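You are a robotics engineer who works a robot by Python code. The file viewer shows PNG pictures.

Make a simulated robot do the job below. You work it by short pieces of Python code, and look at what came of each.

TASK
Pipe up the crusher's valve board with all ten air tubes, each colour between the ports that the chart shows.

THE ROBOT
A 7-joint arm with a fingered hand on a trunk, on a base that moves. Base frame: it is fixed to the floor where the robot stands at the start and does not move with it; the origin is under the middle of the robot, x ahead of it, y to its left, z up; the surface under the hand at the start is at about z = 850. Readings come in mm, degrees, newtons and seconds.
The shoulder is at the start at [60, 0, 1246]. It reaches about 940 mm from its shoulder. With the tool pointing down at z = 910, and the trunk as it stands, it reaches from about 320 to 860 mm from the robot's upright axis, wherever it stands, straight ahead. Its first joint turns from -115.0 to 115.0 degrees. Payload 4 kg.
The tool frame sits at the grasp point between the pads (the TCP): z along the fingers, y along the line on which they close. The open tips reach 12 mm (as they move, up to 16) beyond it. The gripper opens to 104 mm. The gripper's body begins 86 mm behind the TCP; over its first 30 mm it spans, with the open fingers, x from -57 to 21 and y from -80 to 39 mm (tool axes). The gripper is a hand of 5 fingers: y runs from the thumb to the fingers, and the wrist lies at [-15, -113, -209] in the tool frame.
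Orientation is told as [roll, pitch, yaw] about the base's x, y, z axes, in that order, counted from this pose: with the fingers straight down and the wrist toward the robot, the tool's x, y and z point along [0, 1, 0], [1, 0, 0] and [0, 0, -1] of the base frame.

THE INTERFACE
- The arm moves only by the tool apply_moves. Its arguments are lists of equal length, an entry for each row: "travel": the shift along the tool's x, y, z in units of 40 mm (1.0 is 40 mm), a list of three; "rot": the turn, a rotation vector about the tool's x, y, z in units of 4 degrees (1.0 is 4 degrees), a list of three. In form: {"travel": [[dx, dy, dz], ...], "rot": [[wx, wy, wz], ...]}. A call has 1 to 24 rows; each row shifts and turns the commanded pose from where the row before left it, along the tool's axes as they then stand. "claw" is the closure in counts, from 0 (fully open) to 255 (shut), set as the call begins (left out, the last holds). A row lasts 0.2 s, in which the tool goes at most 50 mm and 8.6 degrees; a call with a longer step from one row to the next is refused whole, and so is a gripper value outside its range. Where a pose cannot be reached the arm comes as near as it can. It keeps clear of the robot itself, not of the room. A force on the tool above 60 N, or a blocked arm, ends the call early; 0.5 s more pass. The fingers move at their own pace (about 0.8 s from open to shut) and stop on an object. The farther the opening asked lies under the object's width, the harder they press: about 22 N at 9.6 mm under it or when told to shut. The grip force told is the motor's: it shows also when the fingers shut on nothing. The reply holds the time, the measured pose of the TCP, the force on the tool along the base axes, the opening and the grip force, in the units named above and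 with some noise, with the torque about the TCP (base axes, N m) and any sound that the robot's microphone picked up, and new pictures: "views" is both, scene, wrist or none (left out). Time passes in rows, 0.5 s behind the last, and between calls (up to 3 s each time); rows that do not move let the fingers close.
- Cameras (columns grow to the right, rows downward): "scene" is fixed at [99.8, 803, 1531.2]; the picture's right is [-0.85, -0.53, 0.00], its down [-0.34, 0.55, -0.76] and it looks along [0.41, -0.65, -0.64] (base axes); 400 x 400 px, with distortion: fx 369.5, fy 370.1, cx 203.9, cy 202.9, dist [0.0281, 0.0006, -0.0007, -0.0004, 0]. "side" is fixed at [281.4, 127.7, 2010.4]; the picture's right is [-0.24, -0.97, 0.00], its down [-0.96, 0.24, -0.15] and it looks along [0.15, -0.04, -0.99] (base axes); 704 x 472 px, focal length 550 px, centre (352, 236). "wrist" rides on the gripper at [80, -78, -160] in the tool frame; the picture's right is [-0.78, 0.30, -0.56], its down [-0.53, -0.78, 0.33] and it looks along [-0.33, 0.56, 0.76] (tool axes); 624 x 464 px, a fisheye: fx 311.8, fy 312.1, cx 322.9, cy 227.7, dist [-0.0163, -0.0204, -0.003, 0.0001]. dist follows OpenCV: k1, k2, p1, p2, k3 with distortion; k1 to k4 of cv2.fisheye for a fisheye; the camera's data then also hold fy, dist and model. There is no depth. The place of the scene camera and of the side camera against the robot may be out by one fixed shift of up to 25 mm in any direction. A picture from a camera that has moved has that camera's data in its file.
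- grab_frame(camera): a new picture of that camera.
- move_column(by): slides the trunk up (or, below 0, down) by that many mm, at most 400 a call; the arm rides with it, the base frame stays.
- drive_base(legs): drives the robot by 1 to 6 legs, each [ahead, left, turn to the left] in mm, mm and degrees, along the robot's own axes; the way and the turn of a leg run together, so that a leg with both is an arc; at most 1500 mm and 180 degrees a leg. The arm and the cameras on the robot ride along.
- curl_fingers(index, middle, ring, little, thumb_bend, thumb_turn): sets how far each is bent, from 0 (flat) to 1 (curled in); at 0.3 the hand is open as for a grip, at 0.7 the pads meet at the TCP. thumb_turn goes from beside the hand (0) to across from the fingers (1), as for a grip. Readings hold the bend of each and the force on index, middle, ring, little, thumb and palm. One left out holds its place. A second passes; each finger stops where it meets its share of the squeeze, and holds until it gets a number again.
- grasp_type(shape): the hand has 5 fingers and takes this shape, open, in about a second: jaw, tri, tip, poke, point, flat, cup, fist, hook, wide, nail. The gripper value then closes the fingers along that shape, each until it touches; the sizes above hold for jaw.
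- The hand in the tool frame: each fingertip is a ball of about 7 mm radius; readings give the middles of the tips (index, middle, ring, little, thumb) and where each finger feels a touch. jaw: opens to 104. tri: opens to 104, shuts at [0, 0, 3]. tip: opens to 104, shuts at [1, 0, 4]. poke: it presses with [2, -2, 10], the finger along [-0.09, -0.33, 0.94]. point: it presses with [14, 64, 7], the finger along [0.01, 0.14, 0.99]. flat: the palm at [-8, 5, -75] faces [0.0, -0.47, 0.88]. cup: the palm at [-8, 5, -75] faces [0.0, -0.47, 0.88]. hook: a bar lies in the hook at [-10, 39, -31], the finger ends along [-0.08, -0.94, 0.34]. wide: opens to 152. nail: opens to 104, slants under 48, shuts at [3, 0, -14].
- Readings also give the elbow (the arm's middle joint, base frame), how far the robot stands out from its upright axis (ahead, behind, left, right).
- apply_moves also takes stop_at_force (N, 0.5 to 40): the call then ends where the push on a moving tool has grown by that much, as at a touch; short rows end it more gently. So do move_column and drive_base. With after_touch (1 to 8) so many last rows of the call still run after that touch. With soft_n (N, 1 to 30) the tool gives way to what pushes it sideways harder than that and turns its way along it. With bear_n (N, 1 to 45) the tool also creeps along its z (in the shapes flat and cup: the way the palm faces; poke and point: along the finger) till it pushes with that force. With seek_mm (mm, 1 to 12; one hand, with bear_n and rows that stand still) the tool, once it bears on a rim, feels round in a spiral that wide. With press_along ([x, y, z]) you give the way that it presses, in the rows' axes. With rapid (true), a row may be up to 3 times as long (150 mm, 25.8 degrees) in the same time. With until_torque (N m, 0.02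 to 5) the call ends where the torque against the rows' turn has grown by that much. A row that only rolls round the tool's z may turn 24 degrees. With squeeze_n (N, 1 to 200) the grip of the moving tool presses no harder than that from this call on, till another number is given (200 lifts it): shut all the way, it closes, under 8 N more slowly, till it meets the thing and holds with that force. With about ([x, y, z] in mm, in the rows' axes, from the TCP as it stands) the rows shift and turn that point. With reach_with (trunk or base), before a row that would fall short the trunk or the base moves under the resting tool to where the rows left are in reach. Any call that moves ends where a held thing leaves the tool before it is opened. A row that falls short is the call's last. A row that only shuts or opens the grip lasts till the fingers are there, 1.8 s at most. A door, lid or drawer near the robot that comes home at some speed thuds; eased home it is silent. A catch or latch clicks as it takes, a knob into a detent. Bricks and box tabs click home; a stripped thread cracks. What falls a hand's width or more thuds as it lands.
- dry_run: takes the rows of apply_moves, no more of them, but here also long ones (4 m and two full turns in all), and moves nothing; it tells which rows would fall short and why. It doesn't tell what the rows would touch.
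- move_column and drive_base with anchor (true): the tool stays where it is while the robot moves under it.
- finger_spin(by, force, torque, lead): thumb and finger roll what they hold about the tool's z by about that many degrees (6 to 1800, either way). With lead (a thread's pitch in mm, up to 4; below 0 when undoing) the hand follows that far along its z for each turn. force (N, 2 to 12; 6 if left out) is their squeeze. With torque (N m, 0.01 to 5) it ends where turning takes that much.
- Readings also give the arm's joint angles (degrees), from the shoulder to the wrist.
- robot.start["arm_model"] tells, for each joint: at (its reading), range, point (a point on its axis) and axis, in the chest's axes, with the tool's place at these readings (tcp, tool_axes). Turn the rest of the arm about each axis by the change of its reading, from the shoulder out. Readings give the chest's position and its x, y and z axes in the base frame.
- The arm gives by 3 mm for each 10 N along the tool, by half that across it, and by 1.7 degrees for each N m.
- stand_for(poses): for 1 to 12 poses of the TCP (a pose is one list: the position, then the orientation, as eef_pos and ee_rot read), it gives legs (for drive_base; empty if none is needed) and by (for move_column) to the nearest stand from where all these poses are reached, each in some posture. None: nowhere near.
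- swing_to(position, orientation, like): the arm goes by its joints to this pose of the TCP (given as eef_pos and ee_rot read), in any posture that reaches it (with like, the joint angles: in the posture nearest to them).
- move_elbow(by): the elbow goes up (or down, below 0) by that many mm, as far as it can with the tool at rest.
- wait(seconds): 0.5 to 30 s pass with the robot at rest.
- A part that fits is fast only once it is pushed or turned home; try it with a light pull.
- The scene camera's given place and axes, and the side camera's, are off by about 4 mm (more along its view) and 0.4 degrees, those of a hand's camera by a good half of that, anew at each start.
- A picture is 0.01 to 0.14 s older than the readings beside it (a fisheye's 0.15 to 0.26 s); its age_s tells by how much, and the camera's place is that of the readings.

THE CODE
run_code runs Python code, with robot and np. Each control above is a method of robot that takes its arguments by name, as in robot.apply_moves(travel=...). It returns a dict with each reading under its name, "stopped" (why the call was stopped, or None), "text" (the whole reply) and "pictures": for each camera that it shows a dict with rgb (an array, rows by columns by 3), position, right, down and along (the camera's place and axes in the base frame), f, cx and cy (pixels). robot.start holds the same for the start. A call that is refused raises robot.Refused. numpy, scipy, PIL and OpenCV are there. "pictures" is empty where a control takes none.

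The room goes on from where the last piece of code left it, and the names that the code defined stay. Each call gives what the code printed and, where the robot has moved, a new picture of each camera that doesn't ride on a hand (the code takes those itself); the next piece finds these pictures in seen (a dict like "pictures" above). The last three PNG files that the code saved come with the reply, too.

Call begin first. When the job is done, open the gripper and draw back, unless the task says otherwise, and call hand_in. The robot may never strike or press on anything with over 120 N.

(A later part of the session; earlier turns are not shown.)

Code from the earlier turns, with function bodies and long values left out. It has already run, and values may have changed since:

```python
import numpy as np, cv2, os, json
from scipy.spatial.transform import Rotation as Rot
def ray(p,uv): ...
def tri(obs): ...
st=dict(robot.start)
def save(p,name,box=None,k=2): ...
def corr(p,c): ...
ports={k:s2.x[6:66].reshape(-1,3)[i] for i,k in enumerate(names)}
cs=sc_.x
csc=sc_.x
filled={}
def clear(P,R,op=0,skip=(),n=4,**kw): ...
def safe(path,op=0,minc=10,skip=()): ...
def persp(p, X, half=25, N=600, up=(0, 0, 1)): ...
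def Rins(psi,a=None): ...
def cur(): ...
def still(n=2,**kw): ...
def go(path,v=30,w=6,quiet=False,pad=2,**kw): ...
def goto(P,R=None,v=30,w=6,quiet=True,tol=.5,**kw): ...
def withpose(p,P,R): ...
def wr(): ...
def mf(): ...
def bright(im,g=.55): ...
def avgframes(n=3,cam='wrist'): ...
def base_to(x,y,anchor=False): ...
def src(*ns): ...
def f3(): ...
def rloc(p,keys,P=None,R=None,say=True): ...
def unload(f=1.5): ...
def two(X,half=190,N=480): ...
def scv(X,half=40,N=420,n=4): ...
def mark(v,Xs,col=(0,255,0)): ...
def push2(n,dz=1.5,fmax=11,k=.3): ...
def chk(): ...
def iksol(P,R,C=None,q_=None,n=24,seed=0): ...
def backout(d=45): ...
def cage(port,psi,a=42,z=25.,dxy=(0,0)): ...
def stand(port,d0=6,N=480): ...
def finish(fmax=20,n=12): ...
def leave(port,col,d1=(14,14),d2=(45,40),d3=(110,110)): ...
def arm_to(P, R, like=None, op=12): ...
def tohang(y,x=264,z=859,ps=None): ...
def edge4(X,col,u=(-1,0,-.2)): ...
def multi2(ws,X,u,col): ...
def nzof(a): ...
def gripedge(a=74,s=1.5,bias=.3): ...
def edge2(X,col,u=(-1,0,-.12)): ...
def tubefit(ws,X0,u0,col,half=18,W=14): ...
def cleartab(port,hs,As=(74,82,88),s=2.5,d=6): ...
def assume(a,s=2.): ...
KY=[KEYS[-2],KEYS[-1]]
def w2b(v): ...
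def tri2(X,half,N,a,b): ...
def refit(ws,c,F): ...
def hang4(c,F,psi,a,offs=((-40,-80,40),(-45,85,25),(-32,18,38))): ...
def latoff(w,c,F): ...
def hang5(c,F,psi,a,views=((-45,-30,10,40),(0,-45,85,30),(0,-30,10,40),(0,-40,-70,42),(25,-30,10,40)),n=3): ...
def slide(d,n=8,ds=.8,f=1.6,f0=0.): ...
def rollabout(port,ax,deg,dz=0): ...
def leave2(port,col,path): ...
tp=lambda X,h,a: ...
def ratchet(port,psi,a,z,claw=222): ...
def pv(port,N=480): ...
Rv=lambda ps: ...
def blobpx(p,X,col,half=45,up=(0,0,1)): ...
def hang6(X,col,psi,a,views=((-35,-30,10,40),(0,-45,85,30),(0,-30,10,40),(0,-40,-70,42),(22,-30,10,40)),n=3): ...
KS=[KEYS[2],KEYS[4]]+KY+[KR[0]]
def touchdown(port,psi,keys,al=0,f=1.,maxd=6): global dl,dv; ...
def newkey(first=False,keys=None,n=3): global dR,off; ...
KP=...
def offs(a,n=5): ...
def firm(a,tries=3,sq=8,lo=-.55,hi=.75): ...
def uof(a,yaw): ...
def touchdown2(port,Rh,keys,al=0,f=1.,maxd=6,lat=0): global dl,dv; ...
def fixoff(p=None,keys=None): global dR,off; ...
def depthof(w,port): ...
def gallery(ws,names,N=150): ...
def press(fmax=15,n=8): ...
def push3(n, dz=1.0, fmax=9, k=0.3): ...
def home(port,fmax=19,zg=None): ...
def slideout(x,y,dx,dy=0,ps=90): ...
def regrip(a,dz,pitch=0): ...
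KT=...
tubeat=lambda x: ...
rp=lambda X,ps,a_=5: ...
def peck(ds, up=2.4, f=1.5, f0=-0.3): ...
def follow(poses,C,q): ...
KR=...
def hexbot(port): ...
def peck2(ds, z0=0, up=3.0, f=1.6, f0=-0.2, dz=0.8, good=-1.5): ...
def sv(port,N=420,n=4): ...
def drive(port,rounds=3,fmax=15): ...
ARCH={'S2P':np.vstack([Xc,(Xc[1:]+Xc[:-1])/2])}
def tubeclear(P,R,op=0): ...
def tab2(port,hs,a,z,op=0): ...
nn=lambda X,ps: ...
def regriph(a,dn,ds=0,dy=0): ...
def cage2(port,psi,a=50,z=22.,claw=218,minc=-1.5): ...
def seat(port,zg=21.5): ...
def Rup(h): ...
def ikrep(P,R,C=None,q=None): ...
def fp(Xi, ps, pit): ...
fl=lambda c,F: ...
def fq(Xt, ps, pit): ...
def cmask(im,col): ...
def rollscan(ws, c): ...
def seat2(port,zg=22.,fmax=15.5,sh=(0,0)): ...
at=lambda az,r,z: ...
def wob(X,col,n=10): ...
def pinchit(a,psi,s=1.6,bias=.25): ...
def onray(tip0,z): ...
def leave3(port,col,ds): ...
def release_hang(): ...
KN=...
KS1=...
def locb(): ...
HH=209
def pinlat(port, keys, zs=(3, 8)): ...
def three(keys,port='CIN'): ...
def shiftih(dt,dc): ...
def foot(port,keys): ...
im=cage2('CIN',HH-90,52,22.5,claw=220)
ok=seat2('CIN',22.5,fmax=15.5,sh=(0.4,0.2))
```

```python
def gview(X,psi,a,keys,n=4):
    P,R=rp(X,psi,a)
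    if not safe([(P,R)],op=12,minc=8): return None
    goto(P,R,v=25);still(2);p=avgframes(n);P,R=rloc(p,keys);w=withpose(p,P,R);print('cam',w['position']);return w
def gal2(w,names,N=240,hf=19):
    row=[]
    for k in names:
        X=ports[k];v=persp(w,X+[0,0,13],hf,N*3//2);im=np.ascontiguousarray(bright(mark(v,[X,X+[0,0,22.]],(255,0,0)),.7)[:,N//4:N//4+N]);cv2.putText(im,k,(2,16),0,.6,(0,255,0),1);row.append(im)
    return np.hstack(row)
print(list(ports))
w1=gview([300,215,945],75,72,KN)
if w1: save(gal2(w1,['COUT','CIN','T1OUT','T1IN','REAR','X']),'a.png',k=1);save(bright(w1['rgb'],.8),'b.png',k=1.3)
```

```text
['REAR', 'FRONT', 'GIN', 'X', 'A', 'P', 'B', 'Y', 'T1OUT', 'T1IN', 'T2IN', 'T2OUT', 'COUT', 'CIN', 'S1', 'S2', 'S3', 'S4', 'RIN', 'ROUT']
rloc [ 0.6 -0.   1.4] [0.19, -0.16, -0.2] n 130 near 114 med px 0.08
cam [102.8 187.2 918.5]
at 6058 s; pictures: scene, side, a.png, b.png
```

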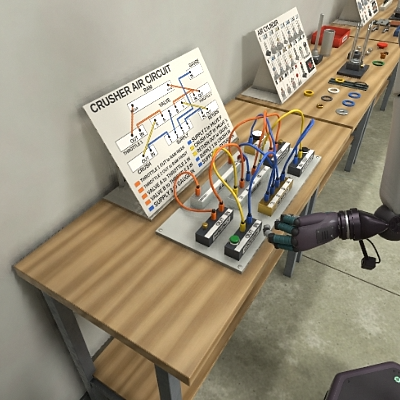

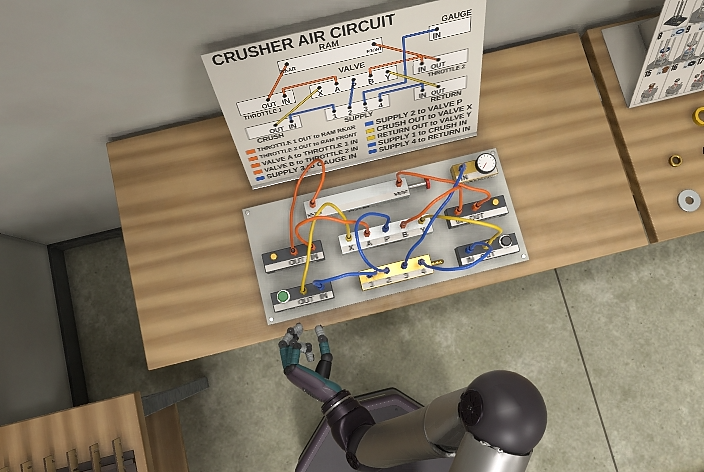

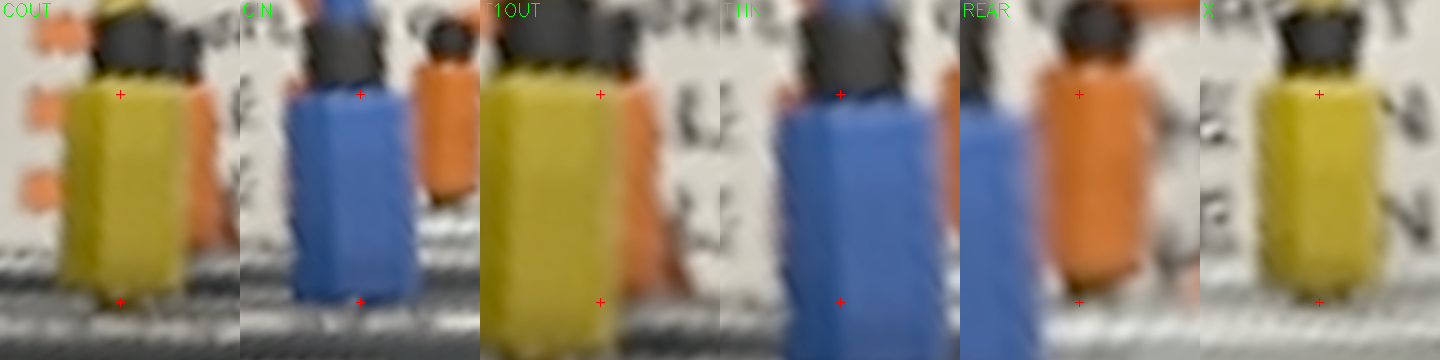

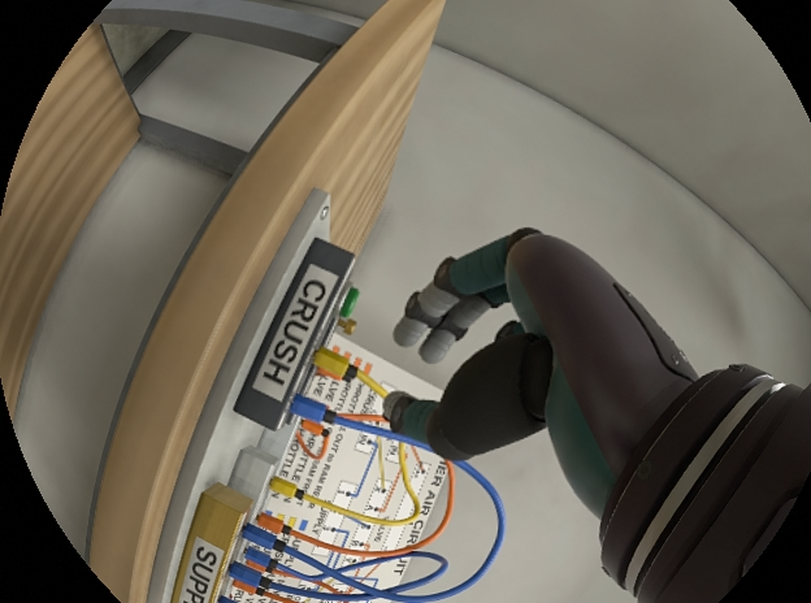

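```python
w2=gview([305,150,935],75,74,KN+KS1)
w3=gview([305,60,935],75,74,KN+KS1)
rows=[]
if w2: rows.append(gal2(w2,['COUT','CIN','T1OUT','T1IN','REAR','X']))
if w3: rows.append(gal2(w3,['S1','S2','S3','A','P','X']));rows.append(gal2(w3,['COUT','T1IN','REAR','B','Y','S4']))
save(np.vstack(rows),'a.png',k=1)
```

```text
rloc [-0.5  0.6  0.3] [0.39, 0.01, -0.1] n 260 near 244 med px 0.10
cam [107.7 122.9 901. ]
rloc [0.2 1.1 0.3] [0.15, -0.17, -0.06] n 271 near 243 med px 0.10
cam [108.8  32.2 900.6]
at 6063 s; pictures: scene, side, a.png
```

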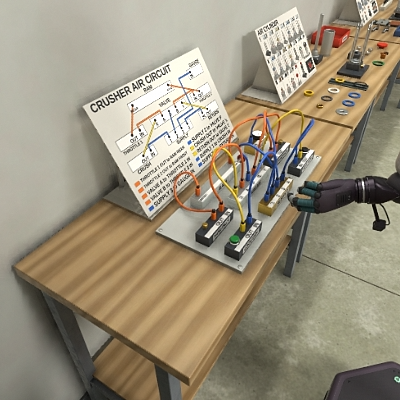

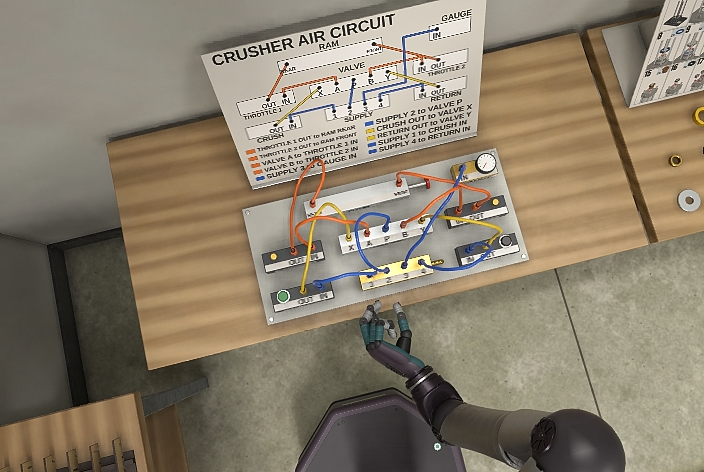

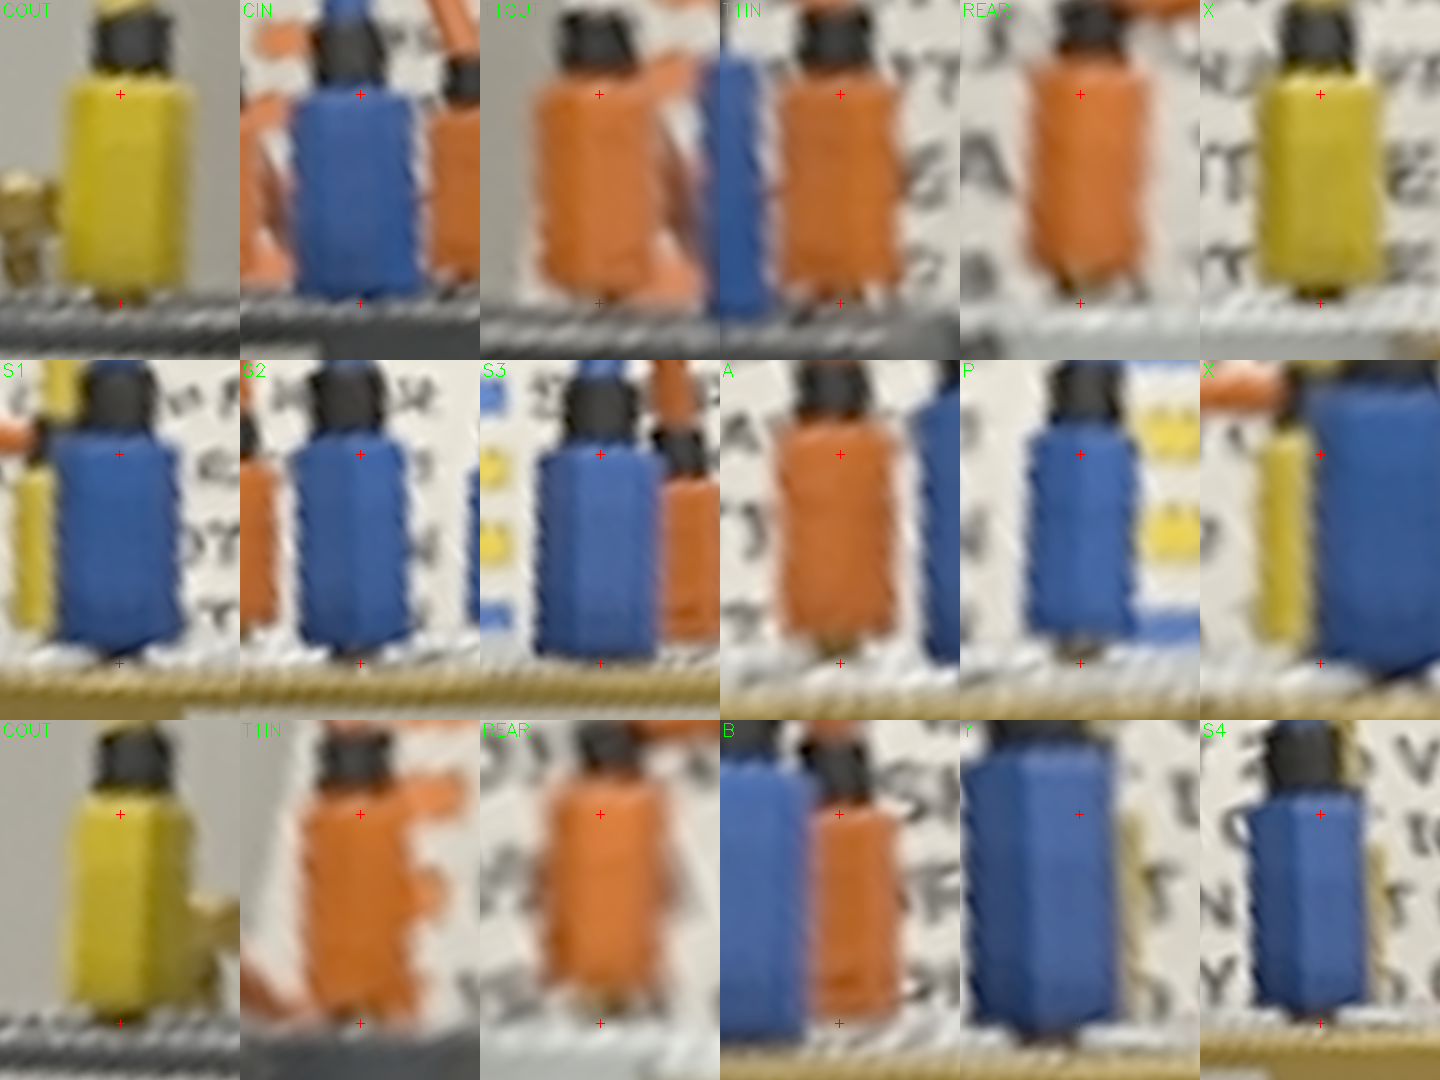

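```python
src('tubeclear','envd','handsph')
for pt in ('COUT','A','P','X','REAR','T1OUT','T1IN'):
    tab2(pt,(60,90,120,150,180,210,240),50,20,op=5)
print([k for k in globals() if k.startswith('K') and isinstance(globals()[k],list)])
```

```text
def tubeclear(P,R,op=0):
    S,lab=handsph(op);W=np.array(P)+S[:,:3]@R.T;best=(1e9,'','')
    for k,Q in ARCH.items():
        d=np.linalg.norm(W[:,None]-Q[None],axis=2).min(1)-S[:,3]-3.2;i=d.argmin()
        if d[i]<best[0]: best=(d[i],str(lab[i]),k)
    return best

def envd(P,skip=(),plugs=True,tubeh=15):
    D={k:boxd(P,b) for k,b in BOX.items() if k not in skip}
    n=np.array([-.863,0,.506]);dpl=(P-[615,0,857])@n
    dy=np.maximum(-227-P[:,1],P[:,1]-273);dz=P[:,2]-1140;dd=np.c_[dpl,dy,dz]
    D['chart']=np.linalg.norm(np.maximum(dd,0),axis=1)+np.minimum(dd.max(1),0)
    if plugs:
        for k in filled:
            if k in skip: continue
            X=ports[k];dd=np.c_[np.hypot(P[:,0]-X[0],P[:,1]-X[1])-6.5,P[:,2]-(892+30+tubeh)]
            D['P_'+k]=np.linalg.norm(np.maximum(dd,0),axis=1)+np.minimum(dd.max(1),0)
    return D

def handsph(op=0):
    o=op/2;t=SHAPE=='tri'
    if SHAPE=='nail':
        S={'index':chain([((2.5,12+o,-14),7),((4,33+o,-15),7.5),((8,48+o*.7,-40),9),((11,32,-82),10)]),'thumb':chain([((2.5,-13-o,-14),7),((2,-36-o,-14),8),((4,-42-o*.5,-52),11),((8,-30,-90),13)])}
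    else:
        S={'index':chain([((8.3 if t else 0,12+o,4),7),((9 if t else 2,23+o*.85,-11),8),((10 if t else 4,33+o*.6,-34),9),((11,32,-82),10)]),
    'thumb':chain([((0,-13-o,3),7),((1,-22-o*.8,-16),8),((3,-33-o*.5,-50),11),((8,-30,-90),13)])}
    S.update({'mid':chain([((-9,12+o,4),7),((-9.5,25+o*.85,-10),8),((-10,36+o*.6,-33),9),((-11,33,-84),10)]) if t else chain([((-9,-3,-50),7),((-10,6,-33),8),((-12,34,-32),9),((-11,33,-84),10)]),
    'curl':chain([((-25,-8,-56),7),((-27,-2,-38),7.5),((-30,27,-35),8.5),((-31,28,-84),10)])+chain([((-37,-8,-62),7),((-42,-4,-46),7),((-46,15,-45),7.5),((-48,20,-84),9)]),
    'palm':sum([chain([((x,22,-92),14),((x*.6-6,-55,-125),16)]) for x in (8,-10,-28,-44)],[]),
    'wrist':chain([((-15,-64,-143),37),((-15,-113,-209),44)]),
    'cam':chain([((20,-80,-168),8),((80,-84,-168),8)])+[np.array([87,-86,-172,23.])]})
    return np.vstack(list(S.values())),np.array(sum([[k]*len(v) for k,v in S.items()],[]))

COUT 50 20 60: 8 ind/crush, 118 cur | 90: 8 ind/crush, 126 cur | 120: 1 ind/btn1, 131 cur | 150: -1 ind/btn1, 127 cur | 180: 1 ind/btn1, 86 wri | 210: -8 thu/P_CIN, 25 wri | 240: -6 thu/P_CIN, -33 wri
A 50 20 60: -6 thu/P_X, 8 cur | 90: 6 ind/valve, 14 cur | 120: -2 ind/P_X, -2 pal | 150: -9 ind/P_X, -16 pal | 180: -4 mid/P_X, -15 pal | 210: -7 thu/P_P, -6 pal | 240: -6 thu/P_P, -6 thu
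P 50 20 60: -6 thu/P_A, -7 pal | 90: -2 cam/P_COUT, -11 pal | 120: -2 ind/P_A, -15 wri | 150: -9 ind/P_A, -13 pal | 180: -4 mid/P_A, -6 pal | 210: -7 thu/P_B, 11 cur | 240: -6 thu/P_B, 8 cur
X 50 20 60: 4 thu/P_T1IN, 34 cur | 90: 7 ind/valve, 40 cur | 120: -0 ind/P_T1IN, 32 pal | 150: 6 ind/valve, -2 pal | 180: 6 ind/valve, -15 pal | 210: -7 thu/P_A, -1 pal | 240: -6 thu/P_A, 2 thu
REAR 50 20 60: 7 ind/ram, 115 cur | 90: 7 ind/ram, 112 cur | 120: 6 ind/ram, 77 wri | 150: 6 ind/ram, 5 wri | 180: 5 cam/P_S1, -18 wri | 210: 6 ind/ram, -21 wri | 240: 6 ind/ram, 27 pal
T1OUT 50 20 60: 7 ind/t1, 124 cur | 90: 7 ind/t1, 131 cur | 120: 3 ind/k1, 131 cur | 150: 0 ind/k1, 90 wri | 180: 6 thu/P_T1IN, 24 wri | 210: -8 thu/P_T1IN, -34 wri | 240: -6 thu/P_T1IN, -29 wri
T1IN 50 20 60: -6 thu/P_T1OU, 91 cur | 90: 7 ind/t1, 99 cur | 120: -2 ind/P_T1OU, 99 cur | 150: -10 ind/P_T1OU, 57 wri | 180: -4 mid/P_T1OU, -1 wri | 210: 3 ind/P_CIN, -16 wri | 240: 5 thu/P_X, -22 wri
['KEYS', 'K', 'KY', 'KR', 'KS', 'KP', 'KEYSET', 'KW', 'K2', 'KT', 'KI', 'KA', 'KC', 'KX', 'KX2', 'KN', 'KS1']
at 6063 s; pictures: none, as the robot has not moved
```

```python
print({k:ports[k].round(1).tolist() for k in ports})
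ALLK=KN+KS1+KS+KY+KP
w4=gview([305,-40,935],80,74,ALLK)
w5=gview([300,-130,935],75,74,ALLK)
rows=[]
if w4: rows.append(gal2(w4,['A','P','B','Y','FRONT','S4']));rows.append(gal2(w4,['GIN','T2IN','T2OUT','RIN','ROUT','REAR']))
if w5: rows.append(gal2(w5,['GIN','T2IN','T2OUT','RIN','ROUT','FRONT']))
save(np.vstack(rows),'a.png',k=1)
```

```text
{'REAR': [541.6, 154.6, 892.1], 'FRONT': [541.9, -29.0, 891.8], 'GIN': [541.8, -163.5, 892.0], 'X': [456.0, 98.9, 892.0], 'A': [456.1, 60.9, 891.8], 'P': [456.1, 23.0, 891.8], 'B': [456.2, -15.0, 891.6], 'Y': [456.2, -52.9, 891.6], 'T1OUT': [455.8, 212.3, 892.4], 'T1IN': [455.6, 175.5, 892.5], 'T2IN': [456.0, -129.8, 891.9], 'T2OUT': [456.0, -166.6, 891.9], 'COUT': [373.8, 212.0, 893.3], 'CIN': [374.0, 175.5, 892.4], 'S1': [374.3, 76.9, 892.1], 'S2': [374.3, 40.9, 892.0], 'S3': [374.2, 5.0, 891.8], 'S4': [374.3, -31.0, 891.9], 'RIN': [373.8, -129.8, 892.1], 'ROUT': [373.8, -166.6, 892.3]}
rloc [-1.4  0.9 -0.7] [0.23, -0.14, -0.08] n 764 near 613 med px 0.33
cam [110.4 -84.4 899. ]
rloc [-0.3  1.   0.3] [0.32, -0.05, 0.12] n 600 near 518 med px 0.28
cam [ 103.7 -158.   900.7]
at 6068 s; pictures: scene, side, a.png
```

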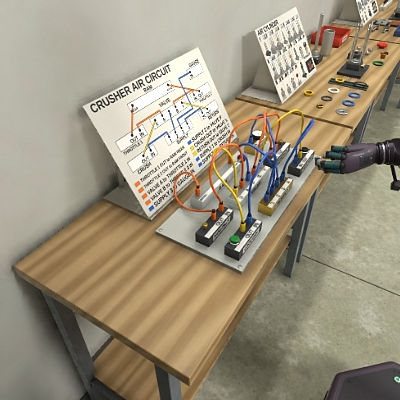

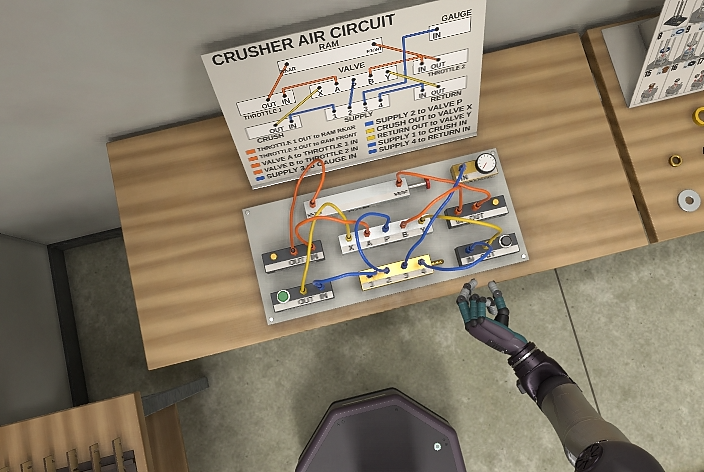

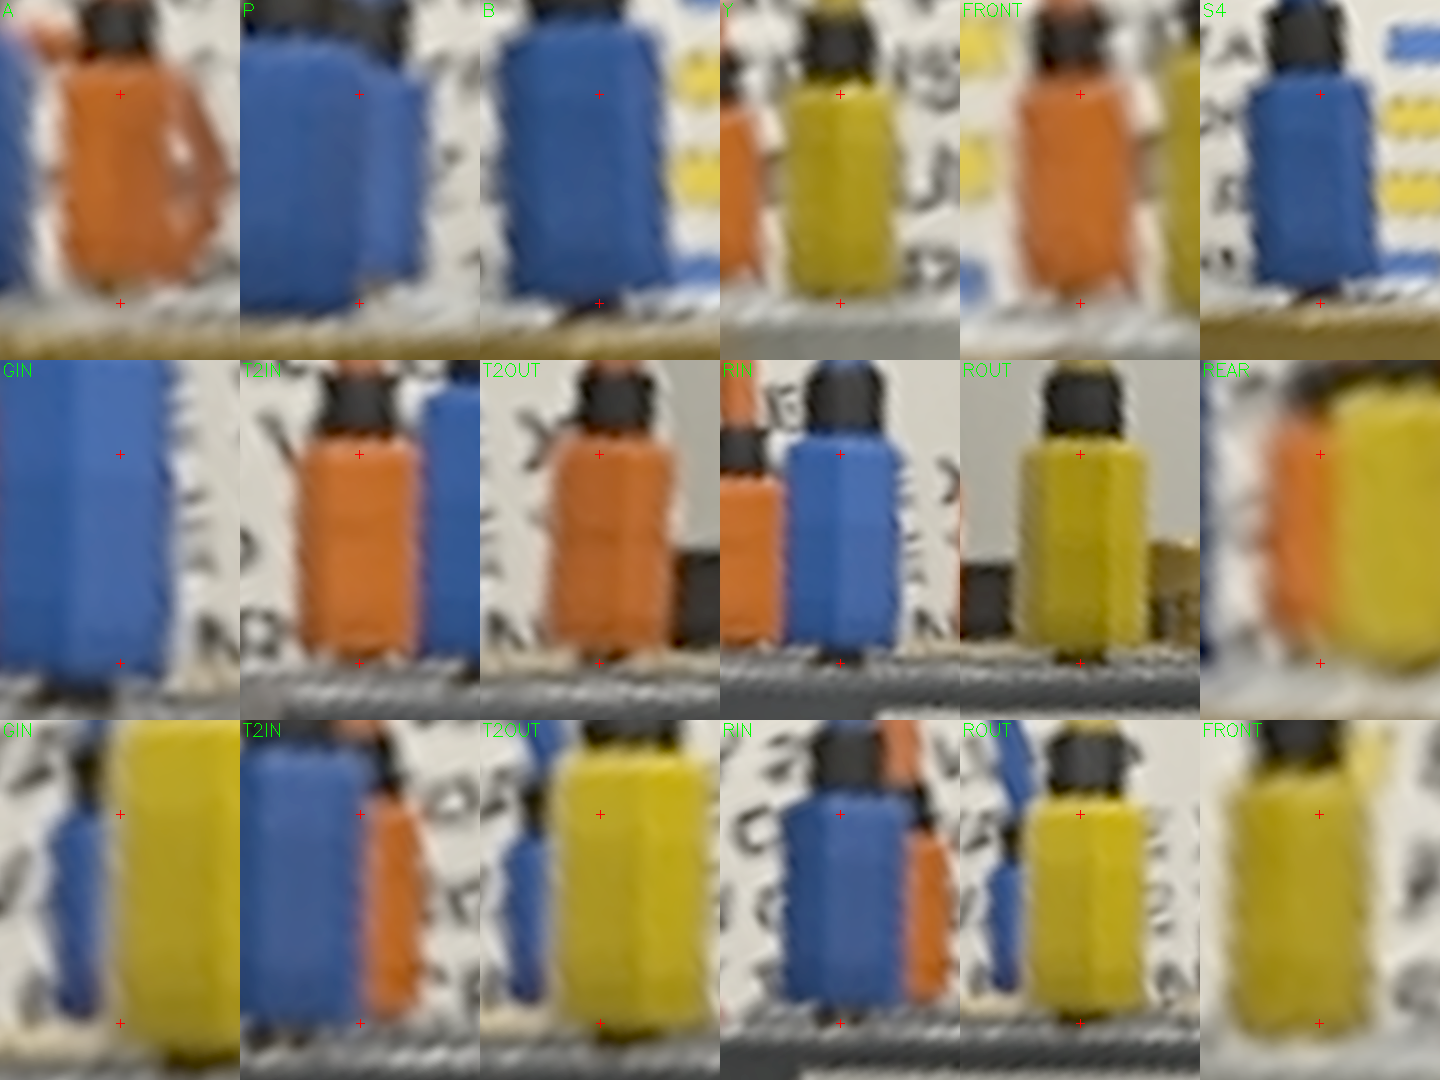

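```python
goto(*rp([240,-60,990],85,70),v=30)
for bx,by in ((-210,160),(-210,300),(-210,400),(-150,400),(-110,350)):
    for cz in (1240,):
        print(bx,by,[ikrep(*tp(ports['REAR']+[0,0,20],92,46),C=[bx+3,by,cz],q=[20,60,0,90,-60,-50,-100]),iksol(*tp(ports['REAR']+[0,0,20],92,46),C=[bx+3,by,cz],n=8)[:1]])
print({k:(v[0].round().tolist(),v[len(v)//2].round().tolist(),v[-1].round().tolist()) for k,v in ARCH.items()})
print([(k['w']['position'].round().tolist()) for k in KR])
a=avgframes(6,'scene');b=avgframes(6,'side')
save(np.hstack([bright(persp(corr(a,csc),np.array([530,180,930.]),110,640)['rgb'],.9),persp(corr(b,cs),np.array([530,180,930.]),110,640,up=(1,0,0))['rgb']]),'a.png',k=1)
```

```text
-210 160 [(54, [-6, 78, 15, 58, 81, -50, -118], [193, 195, 1314]), [(56.494317926135594, array([-20.8,  77.9, -15.4,  58.5, -70.3,  35.4,  60.3]), array([ 172.3,  282.4, 1313.5]))]]
-210 300 [(60, [1, 75, 0, 63, 80, -33, -112], [190, 297, 1331]), [(61.2042087266666, array([ -8.9,  76.4, -17.8,  63.2, -85.6,  24.2,  69. ]), array([ 188.5,  353.2, 1322.5]))]]
-210 400 [(58, [3, 77, -14, 60, 82, -20, -108], [193, 382, 1318]), [(58.173579982535884, array([   3.2,   77.1,  -14.4,   60.2,   81.7,  -19.5, -108.1]), array([ 193.1,  382. , 1318.2]))]]
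-150 400 [(75, [4, 71, -12, 77, 56, -24, -84], [242, 378, 1357]), [(74.58368791969315, array([ 11.1,  69.7,  -1.1,  76.6,  55. , -29.9, -92.1]), array([ 234.6,  337.5, 1361.5]))]]
-110 350 [(64, [5, 66, -2, 88, 53, -36, -84], [270, 320, 1384]), [(64.17996311647347, array([-20.7,  75.2, -39. ,  87.8,  41.7, -15.1, -41.3]), array([ 268.9,  470.1, 1329.9]))]]
{'S2P': ([374.0, 41.0, 922.0], [459.0, 22.0, 934.0], [462.0, 20.0, 943.0])}
[[426.0, 341.0, 1057.0], [426.0, 338.0, 999.0], [431.0, 328.0, 948.0], [431.0, 323.0, 923.0], [431.0, 323.0, 905.0], [459.0, 337.0, 900.0]]
at 6070 s; pictures: scene, side, a.png
```

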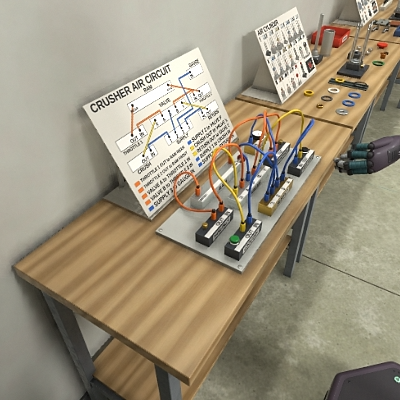

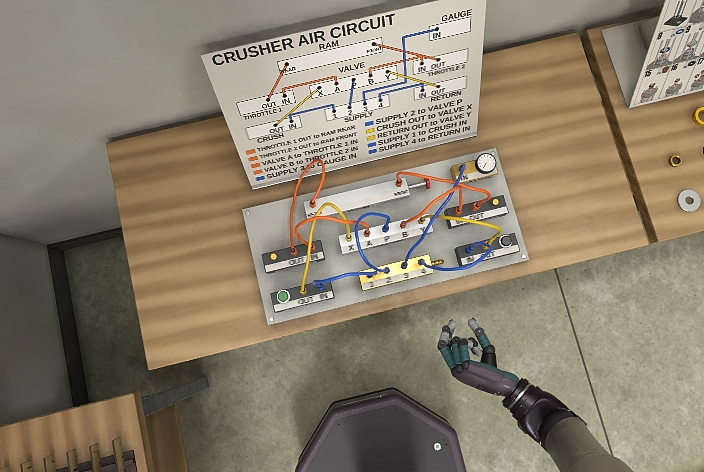

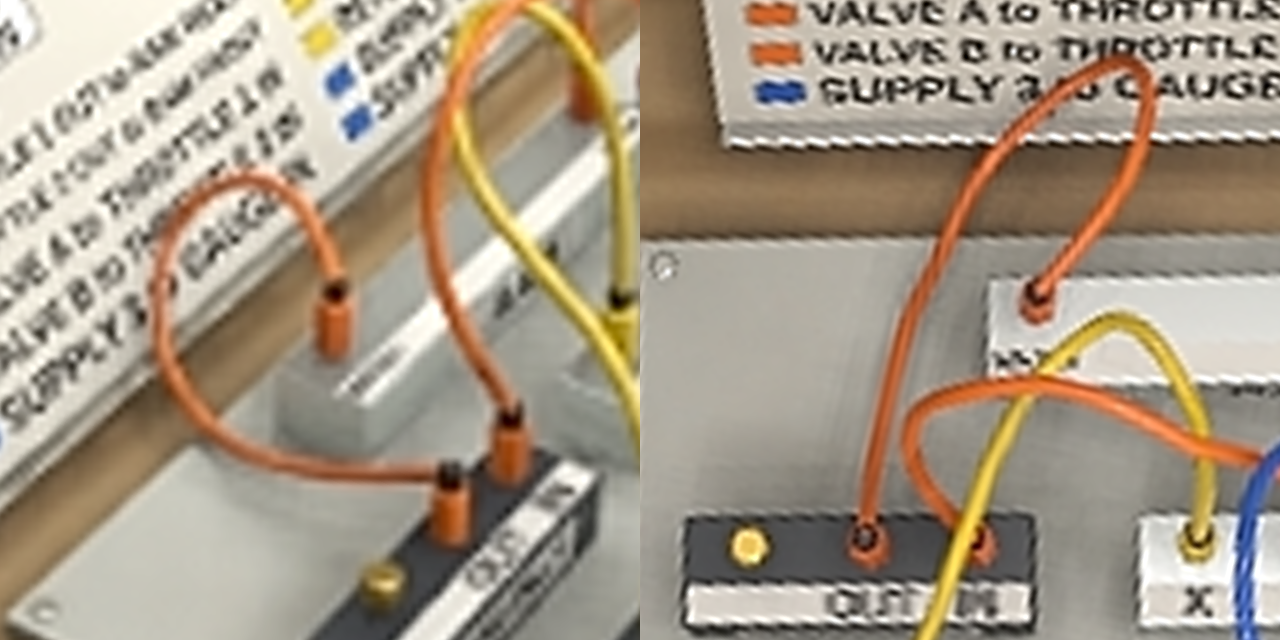

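```python
va=persp(corr(a,csc),np.array([530,180,930.]),110,640);vb=persp(corr(b,cs),np.array([530,180,930.]),110,640,up=(1,0,0))
pa=np.array([(440,475),(380,472),(300,466),(240,445),(190,400),(163,340),(162,270),(190,205),(245,178),(295,200),(325,255),(335,285)],float)
pb=np.array([(228,530),(240,460),(265,340),(300,260),(340,175),(400,110),(480,62),(510,85),(505,150),(470,220),(420,275),(400,295)],float)
def dens(p,n=200):
    s=np.r_[0,np.cumsum(np.linalg.norm(np.diff(p,axis=0),axis=1))];t=np.linspace(0,s[-1],n);return np.c_[np.interp(t,s,p[:,0]),np.interp(t,s,p[:,1])]
def curve3(va,pa,vb,pb,n=16):
    A_=dens(pa,120);B_=dens(pb,120);ra=ray(va,A_);rb=ray(vb,B_);d0=vb['position']-va['position']
    N_=np.cross(ra[:,None],rb[None]);C_=np.abs((N_@d0)/np.linalg.norm(N_,axis=2))
    D_=np.full((121,121),1e9);D_[0,0]=0
    for i in range(120):
        for j in range(120): D_[i+1,j+1]=C_[i,j]+min(D_[i,j],D_[i,j+1]+.2,D_[i+1,j]+.2)
    i=j=120;pr=[]
    while i>0 and j>0:
        pr.append((i-1,j-1));k=np.argmin([D_[i-1,j-1],D_[i-1,j]+.2,D_[i,j-1]+.2]);i,j=[(i-1,j-1),(i-1,j),(i,j-1)][k]
    pr=pr[::-1];return np.array([tri([(va,A_[i]),(vb,B_[j])])[0] for i,j in [pr[k] for k in np.linspace(0,len(pr)-1,n).astype(int)]])
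LO=curve3(va,pa,vb,pb);print(LO.round());print(np.linalg.norm(np.diff(LO,axis=0),axis=1).sum())
```

```text
[[460. 212. 917.]
 [480. 210. 906.]
 [502. 207. 895.]
 [527. 203. 883.]
 [551. 196. 873.]
 [574. 186. 869.]
 [595. 176. 871.]
 [613. 161. 870.]
 [625. 145. 877.]
 [639. 125. 872.]
 [631. 123. 897.]
 [619. 113. 910.]
 [596. 115. 920.]
 [575. 124. 921.]
 [557. 137. 921.]
 [541. 153. 923.]]
360.5727759334201
at 6070 s; pictures: none, as the robot has not moved
```

```python
def Rside(psi,t,el=0):
    R=Rins(psi,1e-6);return R@Rot.from_rotvec([-t,0,0],degrees=True).as_matrix()@Rot.from_rotvec([0,-el,0],degrees=True).as_matrix()
R=Rside(-97,35,0);print(R.round(2),Rside(-97,35,20).round(2))
LOd=np.c_[[np.interp(np.linspace(0,15,120),np.arange(16),LO[:,i]) for i in range(3)]].T
for xx in (505,515,525,535):
    Q=LOd[np.abs(LOd[:50,0]-xx).argmin()]
    for t in (25,35,45):
        for el in (0,20):
            R=Rside(-97,t,el);P=Q-R@[0,0,-9];print(xx,t,el,clear(P,R,op=14,n=2),ikrep(P,R,C=[-147,270,1240],q=[20,70,0,70,60,-50,-100]))
```

```text
[[ 1.  -0.1 -0.1]
 [-0.1 -0.8 -0.6]
 [-0.   0.6 -0.8]] [[ 0.9 -0.1 -0.4]
 [-0.3 -0.8 -0.5]
 [-0.3  0.6 -0.8]]
505 25 0 [(-9.1, 'curl', 'P_T1OUT'), (3.1, 'index', 'ram')] (26, [-7, 88, 12, 43, 111, -89, -44], [260, 314, 1253])
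505 25 20 [(2.9, 'index', 'ram'), (7.2, 'thumb', 'plate')] None
505 35 0 [(-4.4, 'curl', 'P_T1OUT'), (3.7, 'index', 'ram')] (20, [-12, 95, 4, 34, 113, -95, -46], [253, 344, 1212])
505 35 20 [(4.7, 'index', 'ram'), (5.2, 'thumb', 'plate')] None
505 45 0 [(1.6, 'curl', 'P_T1OUT'), (3.3, 'thumb', 'plate')] (13, [-15, 104, -1, 21, 111, -102, -51], [241, 358, 1155])
505 45 20 [(3.8, 'thumb', 'plate'), (6.0, 'index', 'ram')] None
515 25 0 [(-0.2, 'curl', 'P_T1OUT'), (0.4, 'index', 'ram')] (25, [-7, 90, 13, 39, 110, -90, -46], [260, 312, 1238])
515 25 20 [(-0.9, 'index', 'ram'), (2.7, 'thumb', 'plate')] None
515 35 0 [(0.1, 'thumb', 'plate'), (1.8, 'index', 'ram')] (19, [-12, 98, 6, 28, 110, -96, -49], [252, 340, 1193])
515 35 20 [(0.7, 'thumb', 'plate'), (0.8, 'index', 'ram')] None
515 45 0 [(-1.2, 'thumb', 'plate'), (2.3, 'index', 'ram')] (8, [-13, 110, 10, 10, 98, -105, -57], [233, 347, 1121])
515 45 20 [(-0.7, 'thumb', 'plate'), (1.4, 'index', 'ram')] None
525 25 0 [(-2.4, 'thumb', 'plate'), (-1.9, 'index', 'ram')] (24, [-7, 93, 14, 34, 108, -91, -48], [260, 311, 1221])
525 25 20 [(-3.3, 'index', 'ram'), (-1.7, 'thumb', 'plate')] None
525 35 0 [(-4.4, 'thumb', 'plate'), (0.2, 'index', 'ram')] (17, [-11, 102, 9, 21, 106, -98, -52], [249, 335, 1170])
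525 35 20 [(-3.8, 'thumb', 'plate'), (-1.1, 'index', 'ram')] None
525 45 0 [(-5.7, 'thumb', 'plate'), (0.8, 'index', 'ram')] None
525 45 20 [(-5.2, 'thumb', 'plate'), (-0.1, 'index', 'ram')] None
535 25 0 [(-6.3, 'thumb', 'plate'), (-4.8, 'index', 'ram')] (23, [-6, 96, 17, 28, 106, -92, -51], [258, 310, 1203])
535 25 20 [(-6.8, 'index', 'ram'), (-5.7, 'thumb', 'plate')] None
535 35 0 [(-8.3, 'thumb', 'plate'), (-2.4, 'index', 'ram')] (8, [-10, 107, 20, 10, 94, -100, -58], [241, 331, 1136])
535 35 20 [(-7.7, 'thumb', 'plate'), (-4.0, 'index', 'ram')] None
535 45 0 [(-9.6, 'thumb', 'plate'), (-1.7, 'index', 'ram')] None
535 45 20 [(-9.1, 'thumb', 'plate'), (-2.5, 'index', 'ram')] None
at 6070 s; pictures: none, as the robot has not moved
```

```python
print(Rside(83,-45,0).round(2))
for xx in (495,505,515):
    Q=LOd[np.abs(LOd[:50,0]-xx).argmin()]
    for t in (-30,-45,-55):
        R=Rside(83,t,0);P=Q-R@[0,0,-9];s=iksol(P,R,C=[-147,270,1240],n=6);print(xx,t,clear(P,R,op=14,n=2),[(round(o[0]),o[1].round().tolist(),o[2].round().tolist()) for o in s[:2]])
```

```text
[[-1.   0.1 -0.1]
 [ 0.1  0.7 -0.7]
 [-0.  -0.7 -0.7]]
495 -30 [(11.0, 'index', 'plate'), (11.0, 'mid', 'plate')] [(57, [21.0, 75.0, 32.0, 59.0, -30.0, 53.0, -76.0], [228.0, 148.0, 1328.0]), (57, [1.0, 72.0, -11.0, 59.0, 22.0, 52.0, -101.0], [245.0, 266.0, 1350.0])]
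495 -45 [(9.1, 'index', 'plate'), (9.1, 'mid', 'plate')] [(55, [9.0, 74.0, 18.0, 57.0, -32.0, 55.0, -67.0], [245.0, 217.0, 1336.0]), (55, [1.0, 73.0, 2.0, 57.0, -12.0, 52.0, -76.0], [247.0, 264.0, 1343.0])]
495 -55 [(6.0, 'mid', 'plate'), (8.2, 'index', 'plate')] [(52, [2.0, 76.0, 11.0, 54.0, -34.0, 58.0, -62.0], [252.0, 260.0, 1325.0]), (52, [-6.0, 76.0, -5.0, 54.0, -15.0, 55.0, -70.0], [250.0, 304.0, 1327.0])]
505 -30 [(5.1, 'index', 'plate'), (5.1, 'mid', 'plate')] [(52, [20.0, 78.0, 31.0, 54.0, -29.0, 55.0, -77.0], [234.0, 154.0, 1316.0]), (52, [16.0, 75.0, 21.0, 54.0, -17.0, 53.0, -83.0], [239.0, 180.0, 1328.0])]
505 -45 [(3.3, 'index', 'plate'), (3.3, 'mid', 'plate')] [(50, [8.0, 76.0, 17.0, 52.0, -30.0, 56.0, -69.0], [249.0, 223.0, 1322.0]), (50, [3.0, 76.0, 5.0, 52.0, -16.0, 54.0, -75.0], [251.0, 254.0, 1328.0])]
505 -55 [(0.1, 'mid', 'plate'), (2.3, 'index', 'plate')] [(47, [2.0, 79.0, 12.0, 49.0, -35.0, 60.0, -63.0], [255.0, 257.0, 1309.0]), (47, [-5.0, 78.0, -5.0, 49.0, -15.0, 57.0, -71.0], [254.0, 302.0, 1312.0])]
515 -30 [(0.7, 'index', 'plate'), (0.7, 'mid', 'plate')] [(49, [19.0, 79.0, 31.0, 51.0, -28.0, 56.0, -79.0], [238.0, 159.0, 1305.0]), (49, [14.0, 77.0, 18.0, 51.0, -13.0, 54.0, -85.0], [244.0, 189.0, 1319.0])]
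515 -45 [(-1.2, 'index', 'plate'), (-1.2, 'mid', 'plate')] [(46, [9.0, 79.0, 19.0, 48.0, -32.0, 58.0, -69.0], [252.0, 220.0, 1308.0]), (46, [-3.0, 78.0, -10.0, 48.0, 2.0, 55.0, -83.0], [254.0, 291.0, 1314.0])]
515 -55 [(-4.4, 'mid', 'plate'), (-2.2, 'index', 'plate')] [(43, [1.0, 81.0, 11.0, 45.0, -33.0, 61.0, -65.0], [258.0, 262.0, 1297.0]), (43, [-6.0, 81.0, -9.0, 45.0, -10.0, 59.0, -73.0], [256.0, 309.0, 1297.0])]
at 6070 s; pictures: none, as the robot has not moved
```

```python
path=[rp([230,0,1120],85,40),rp([230,160,1150],85,20)]
if safe(path,op=12):
    go(path,v=35,quiet=True);base_to(-150,270)
    Rs=Rside(83,-45,0);Q=LOd[np.abs(LOd[:50,0]-498).argmin()];Ps=Q-Rs@[0,0,-9];print(Q,Ps)
    print(arm_to(np.array([380,330,1080.]),Rs,like=[10,60,5,100,-10,40,-80]),cur()[0],st['elbow'])
```

```text
base [-147.9, 266.4, 0.2] [287.9, 279.3, 1154.1]
[497.3 207.4 897.3] [496.5 201.1 890.9]
q [-11.0, 39.0, 5.0, 86.0, -13.0, 59.0, -61.0]
True [ 380.5  331.4 1080.1] [129.9, 312.7, 1513.9]
at 6080 s; pictures: scene, side
```

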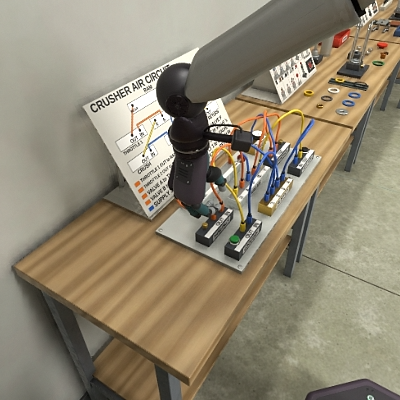

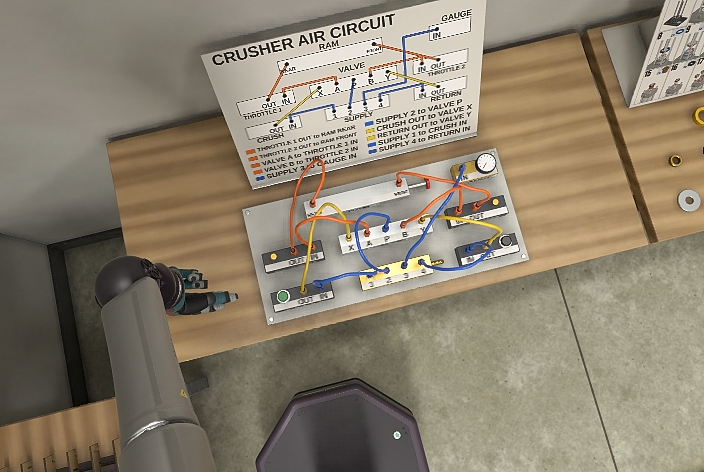

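```python
zt=Rs[:,2]
path=[(Ps-zt*130+[0,10,20],Rs),(Ps-zt*60,Rs)]
if safe(path,op=12):
    go(path,v=25,quiet=True);still(3,claw=205);p=avgframes(3);P,R=rloc(p,KR+KT+KN);off=P-cur()[0];dR=R@cur()[1].T;wa=withpose(p,P,R)
    goto(Ps-zt*55+[0,25,-15],Rs,v=15);still(2);p=avgframes(3);P,R=rloc(p,KR+KT+KN);wb=withpose(p,P,R)
    u0=LOd[22]-LOd[8];u0/=np.linalg.norm(u0)
    A_,u_=tubefit([wa,wb,corr(b,cs)],Q,u0,'o',half=12)
    save(np.hstack([bright(mark(persp(w_,Q,70,480),[Q,A_]),.8) for w_ in (wa,wb)]),'a.png',k=1.2)
```

```text
rloc [-0.7 -1.  -1.3] [0.26, -0.02, 0.21] n 566 near 114 med px 0.23
rloc [ 0.1 -0.5 -1.1] [0.2, -0.03, 0.16] n 646 near 122 med px 0.16
tube [495.6 207.1 894.1] az -35.4 el -47.9 n 24 rms 1.83 dia 5.8
at 6085 s; pictures: scene, side, a.png
```

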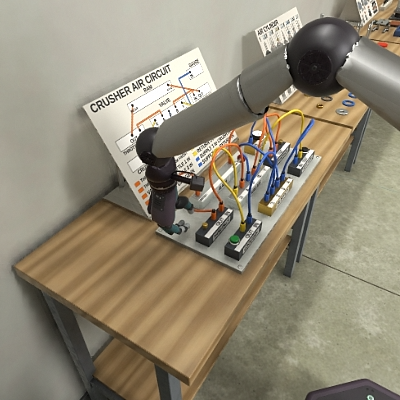

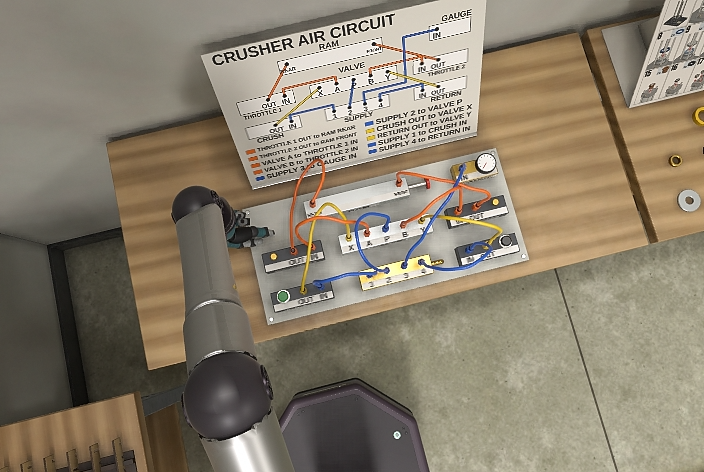

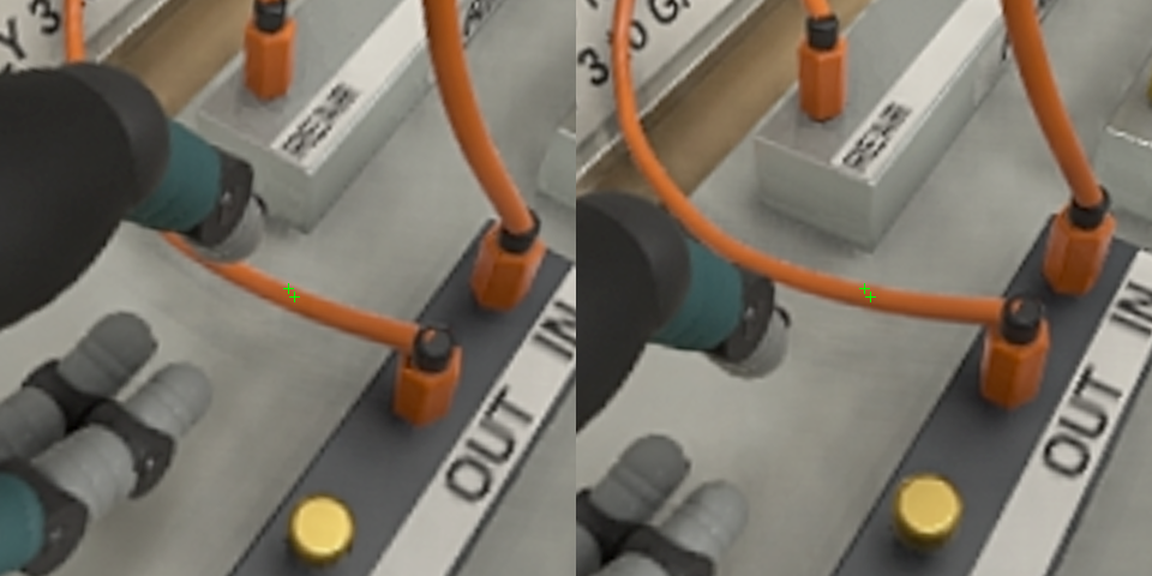

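```python
Q=np.array([496.,207.2,896.]);Ps=Q-Rs@[0,0,-11]
path=[(Ps-zt*35,Rs),(Ps,Rs)]
if safe(path,op=14,minc=3):
    go(path,v=8,quiet=True,stop_at_force=3);print(mf(),cur()[0])
    im0=bright(persp(wr(),Q,45,420)['rgb'],.8)
    still(5,claw=238,squeeze_n=6);still(4,claw=252);f3()
    im1=bright(persp(wr(),Q,45,420)['rgb'],.8);save(np.hstack([im0,im1]),'a.png',k=1.3)
```

```text
[ 0.  -0.   1.4] [495.1 199.8 887.9]
bend [0.7, 0.71, 0.7] ff [0.0, 0.0, 0.0] tips [[8.9, 2.2, 4.2], [-9.1, 4.6, 3.6], [-0.4, -4.9, 2.5]] [] F [-0.4, 0.2, 0.0]
at 6093 s; pictures: scene, side, a.png
```

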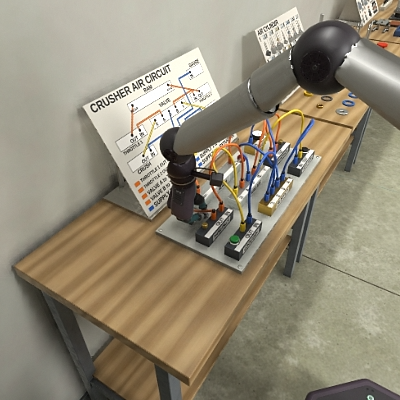

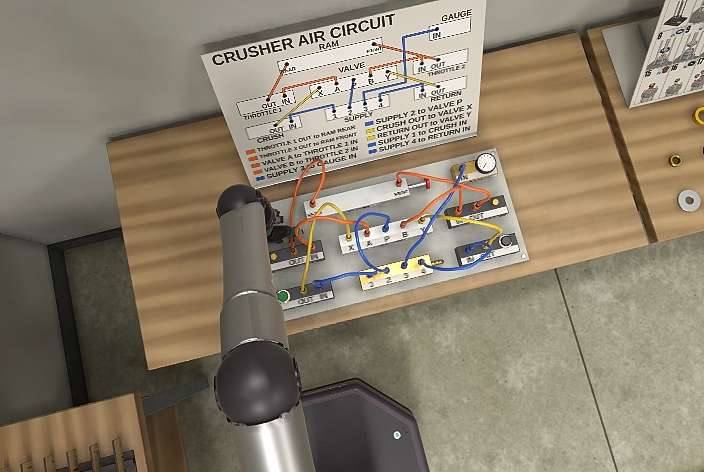

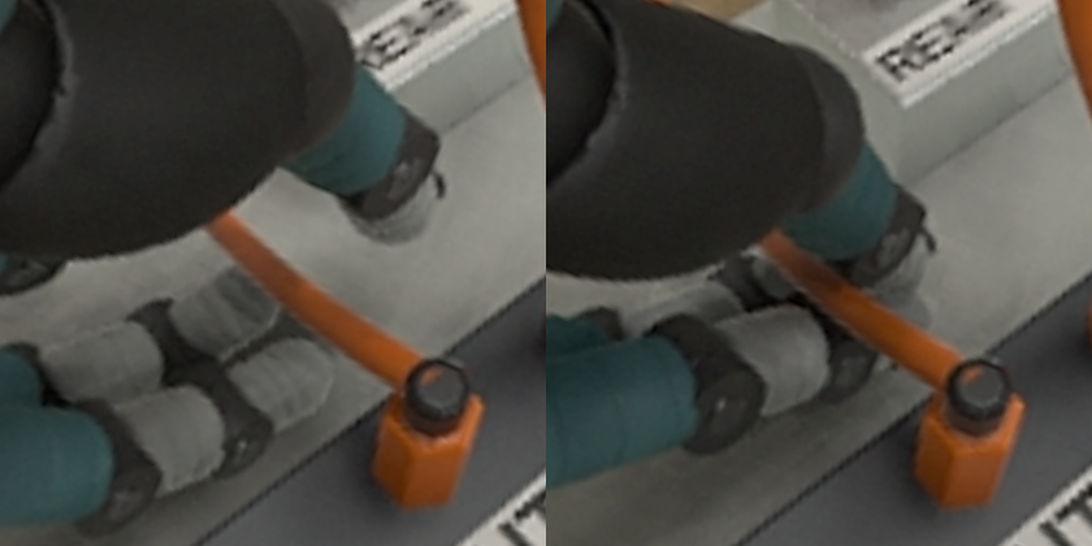

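```python
def ringpose(Q,el):
    R=Rot.from_rotvec([0,-el,0],degrees=True).as_matrix()@Rs;return (np.array(Q,float)-R@[0,0,-11],R)
for Qn,el in (([502,209,925],0),([506,213,958],15),([506,218,990],25)):
    pth=[ringpose(Qn,el)]
    if not safe(pth,op=0,minc=2): break
    r=go(pth,v=8,w=4,quiet=True,stop_at_force=3);print(Qn,mf(),r['stopped'],st['finger forces'])
    if r['stopped']: break
save(np.hstack([bright(persp(wr(),np.array([500,190,960.]),120,560)['rgb'],.8),scv(np.array([500,190,960.]),130,560,n=3)['rgb']]),'a.png',k=1.1)
```

```text
[502, 209, 925] [-1.5  0.5 -1.4] None [0.0, 0.1, 0.0, 0.0, 0.0, 0.0]
t 6096.2 pos [505.0, 201.7, 939.7] rot [-15.3, 42.7, 72.5] F [-0.8, 0.0, -0.4] T [-0.04, 0.01, -0.01] w 0.0 ff [0.0, 0.0, 0.0, 0.0, 0.1, 0.0] stop stopped in row 5: the force on the tool changed by as much as was asked; the commanded pose now lies on the row's line, as far along as the tool got ["joints allow a turn about the tool's z of: [100.0, -70.0]", "stopped in row 5: the force on the tool changed by as much as was asked; the commanded pose now lies on the row's line, as far along as the tool got"]
[506, 213, 958] [-0.8  0.  -0.4] stopped in row 5: the force on the tool changed by as much as was asked; the commanded pose now lies on the row's line, as far along as the tool got [0.0, 0.0, 0.0, 0.0, 0.1, 0.0]
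at 6096 s; pictures: scene, side, a.png
```

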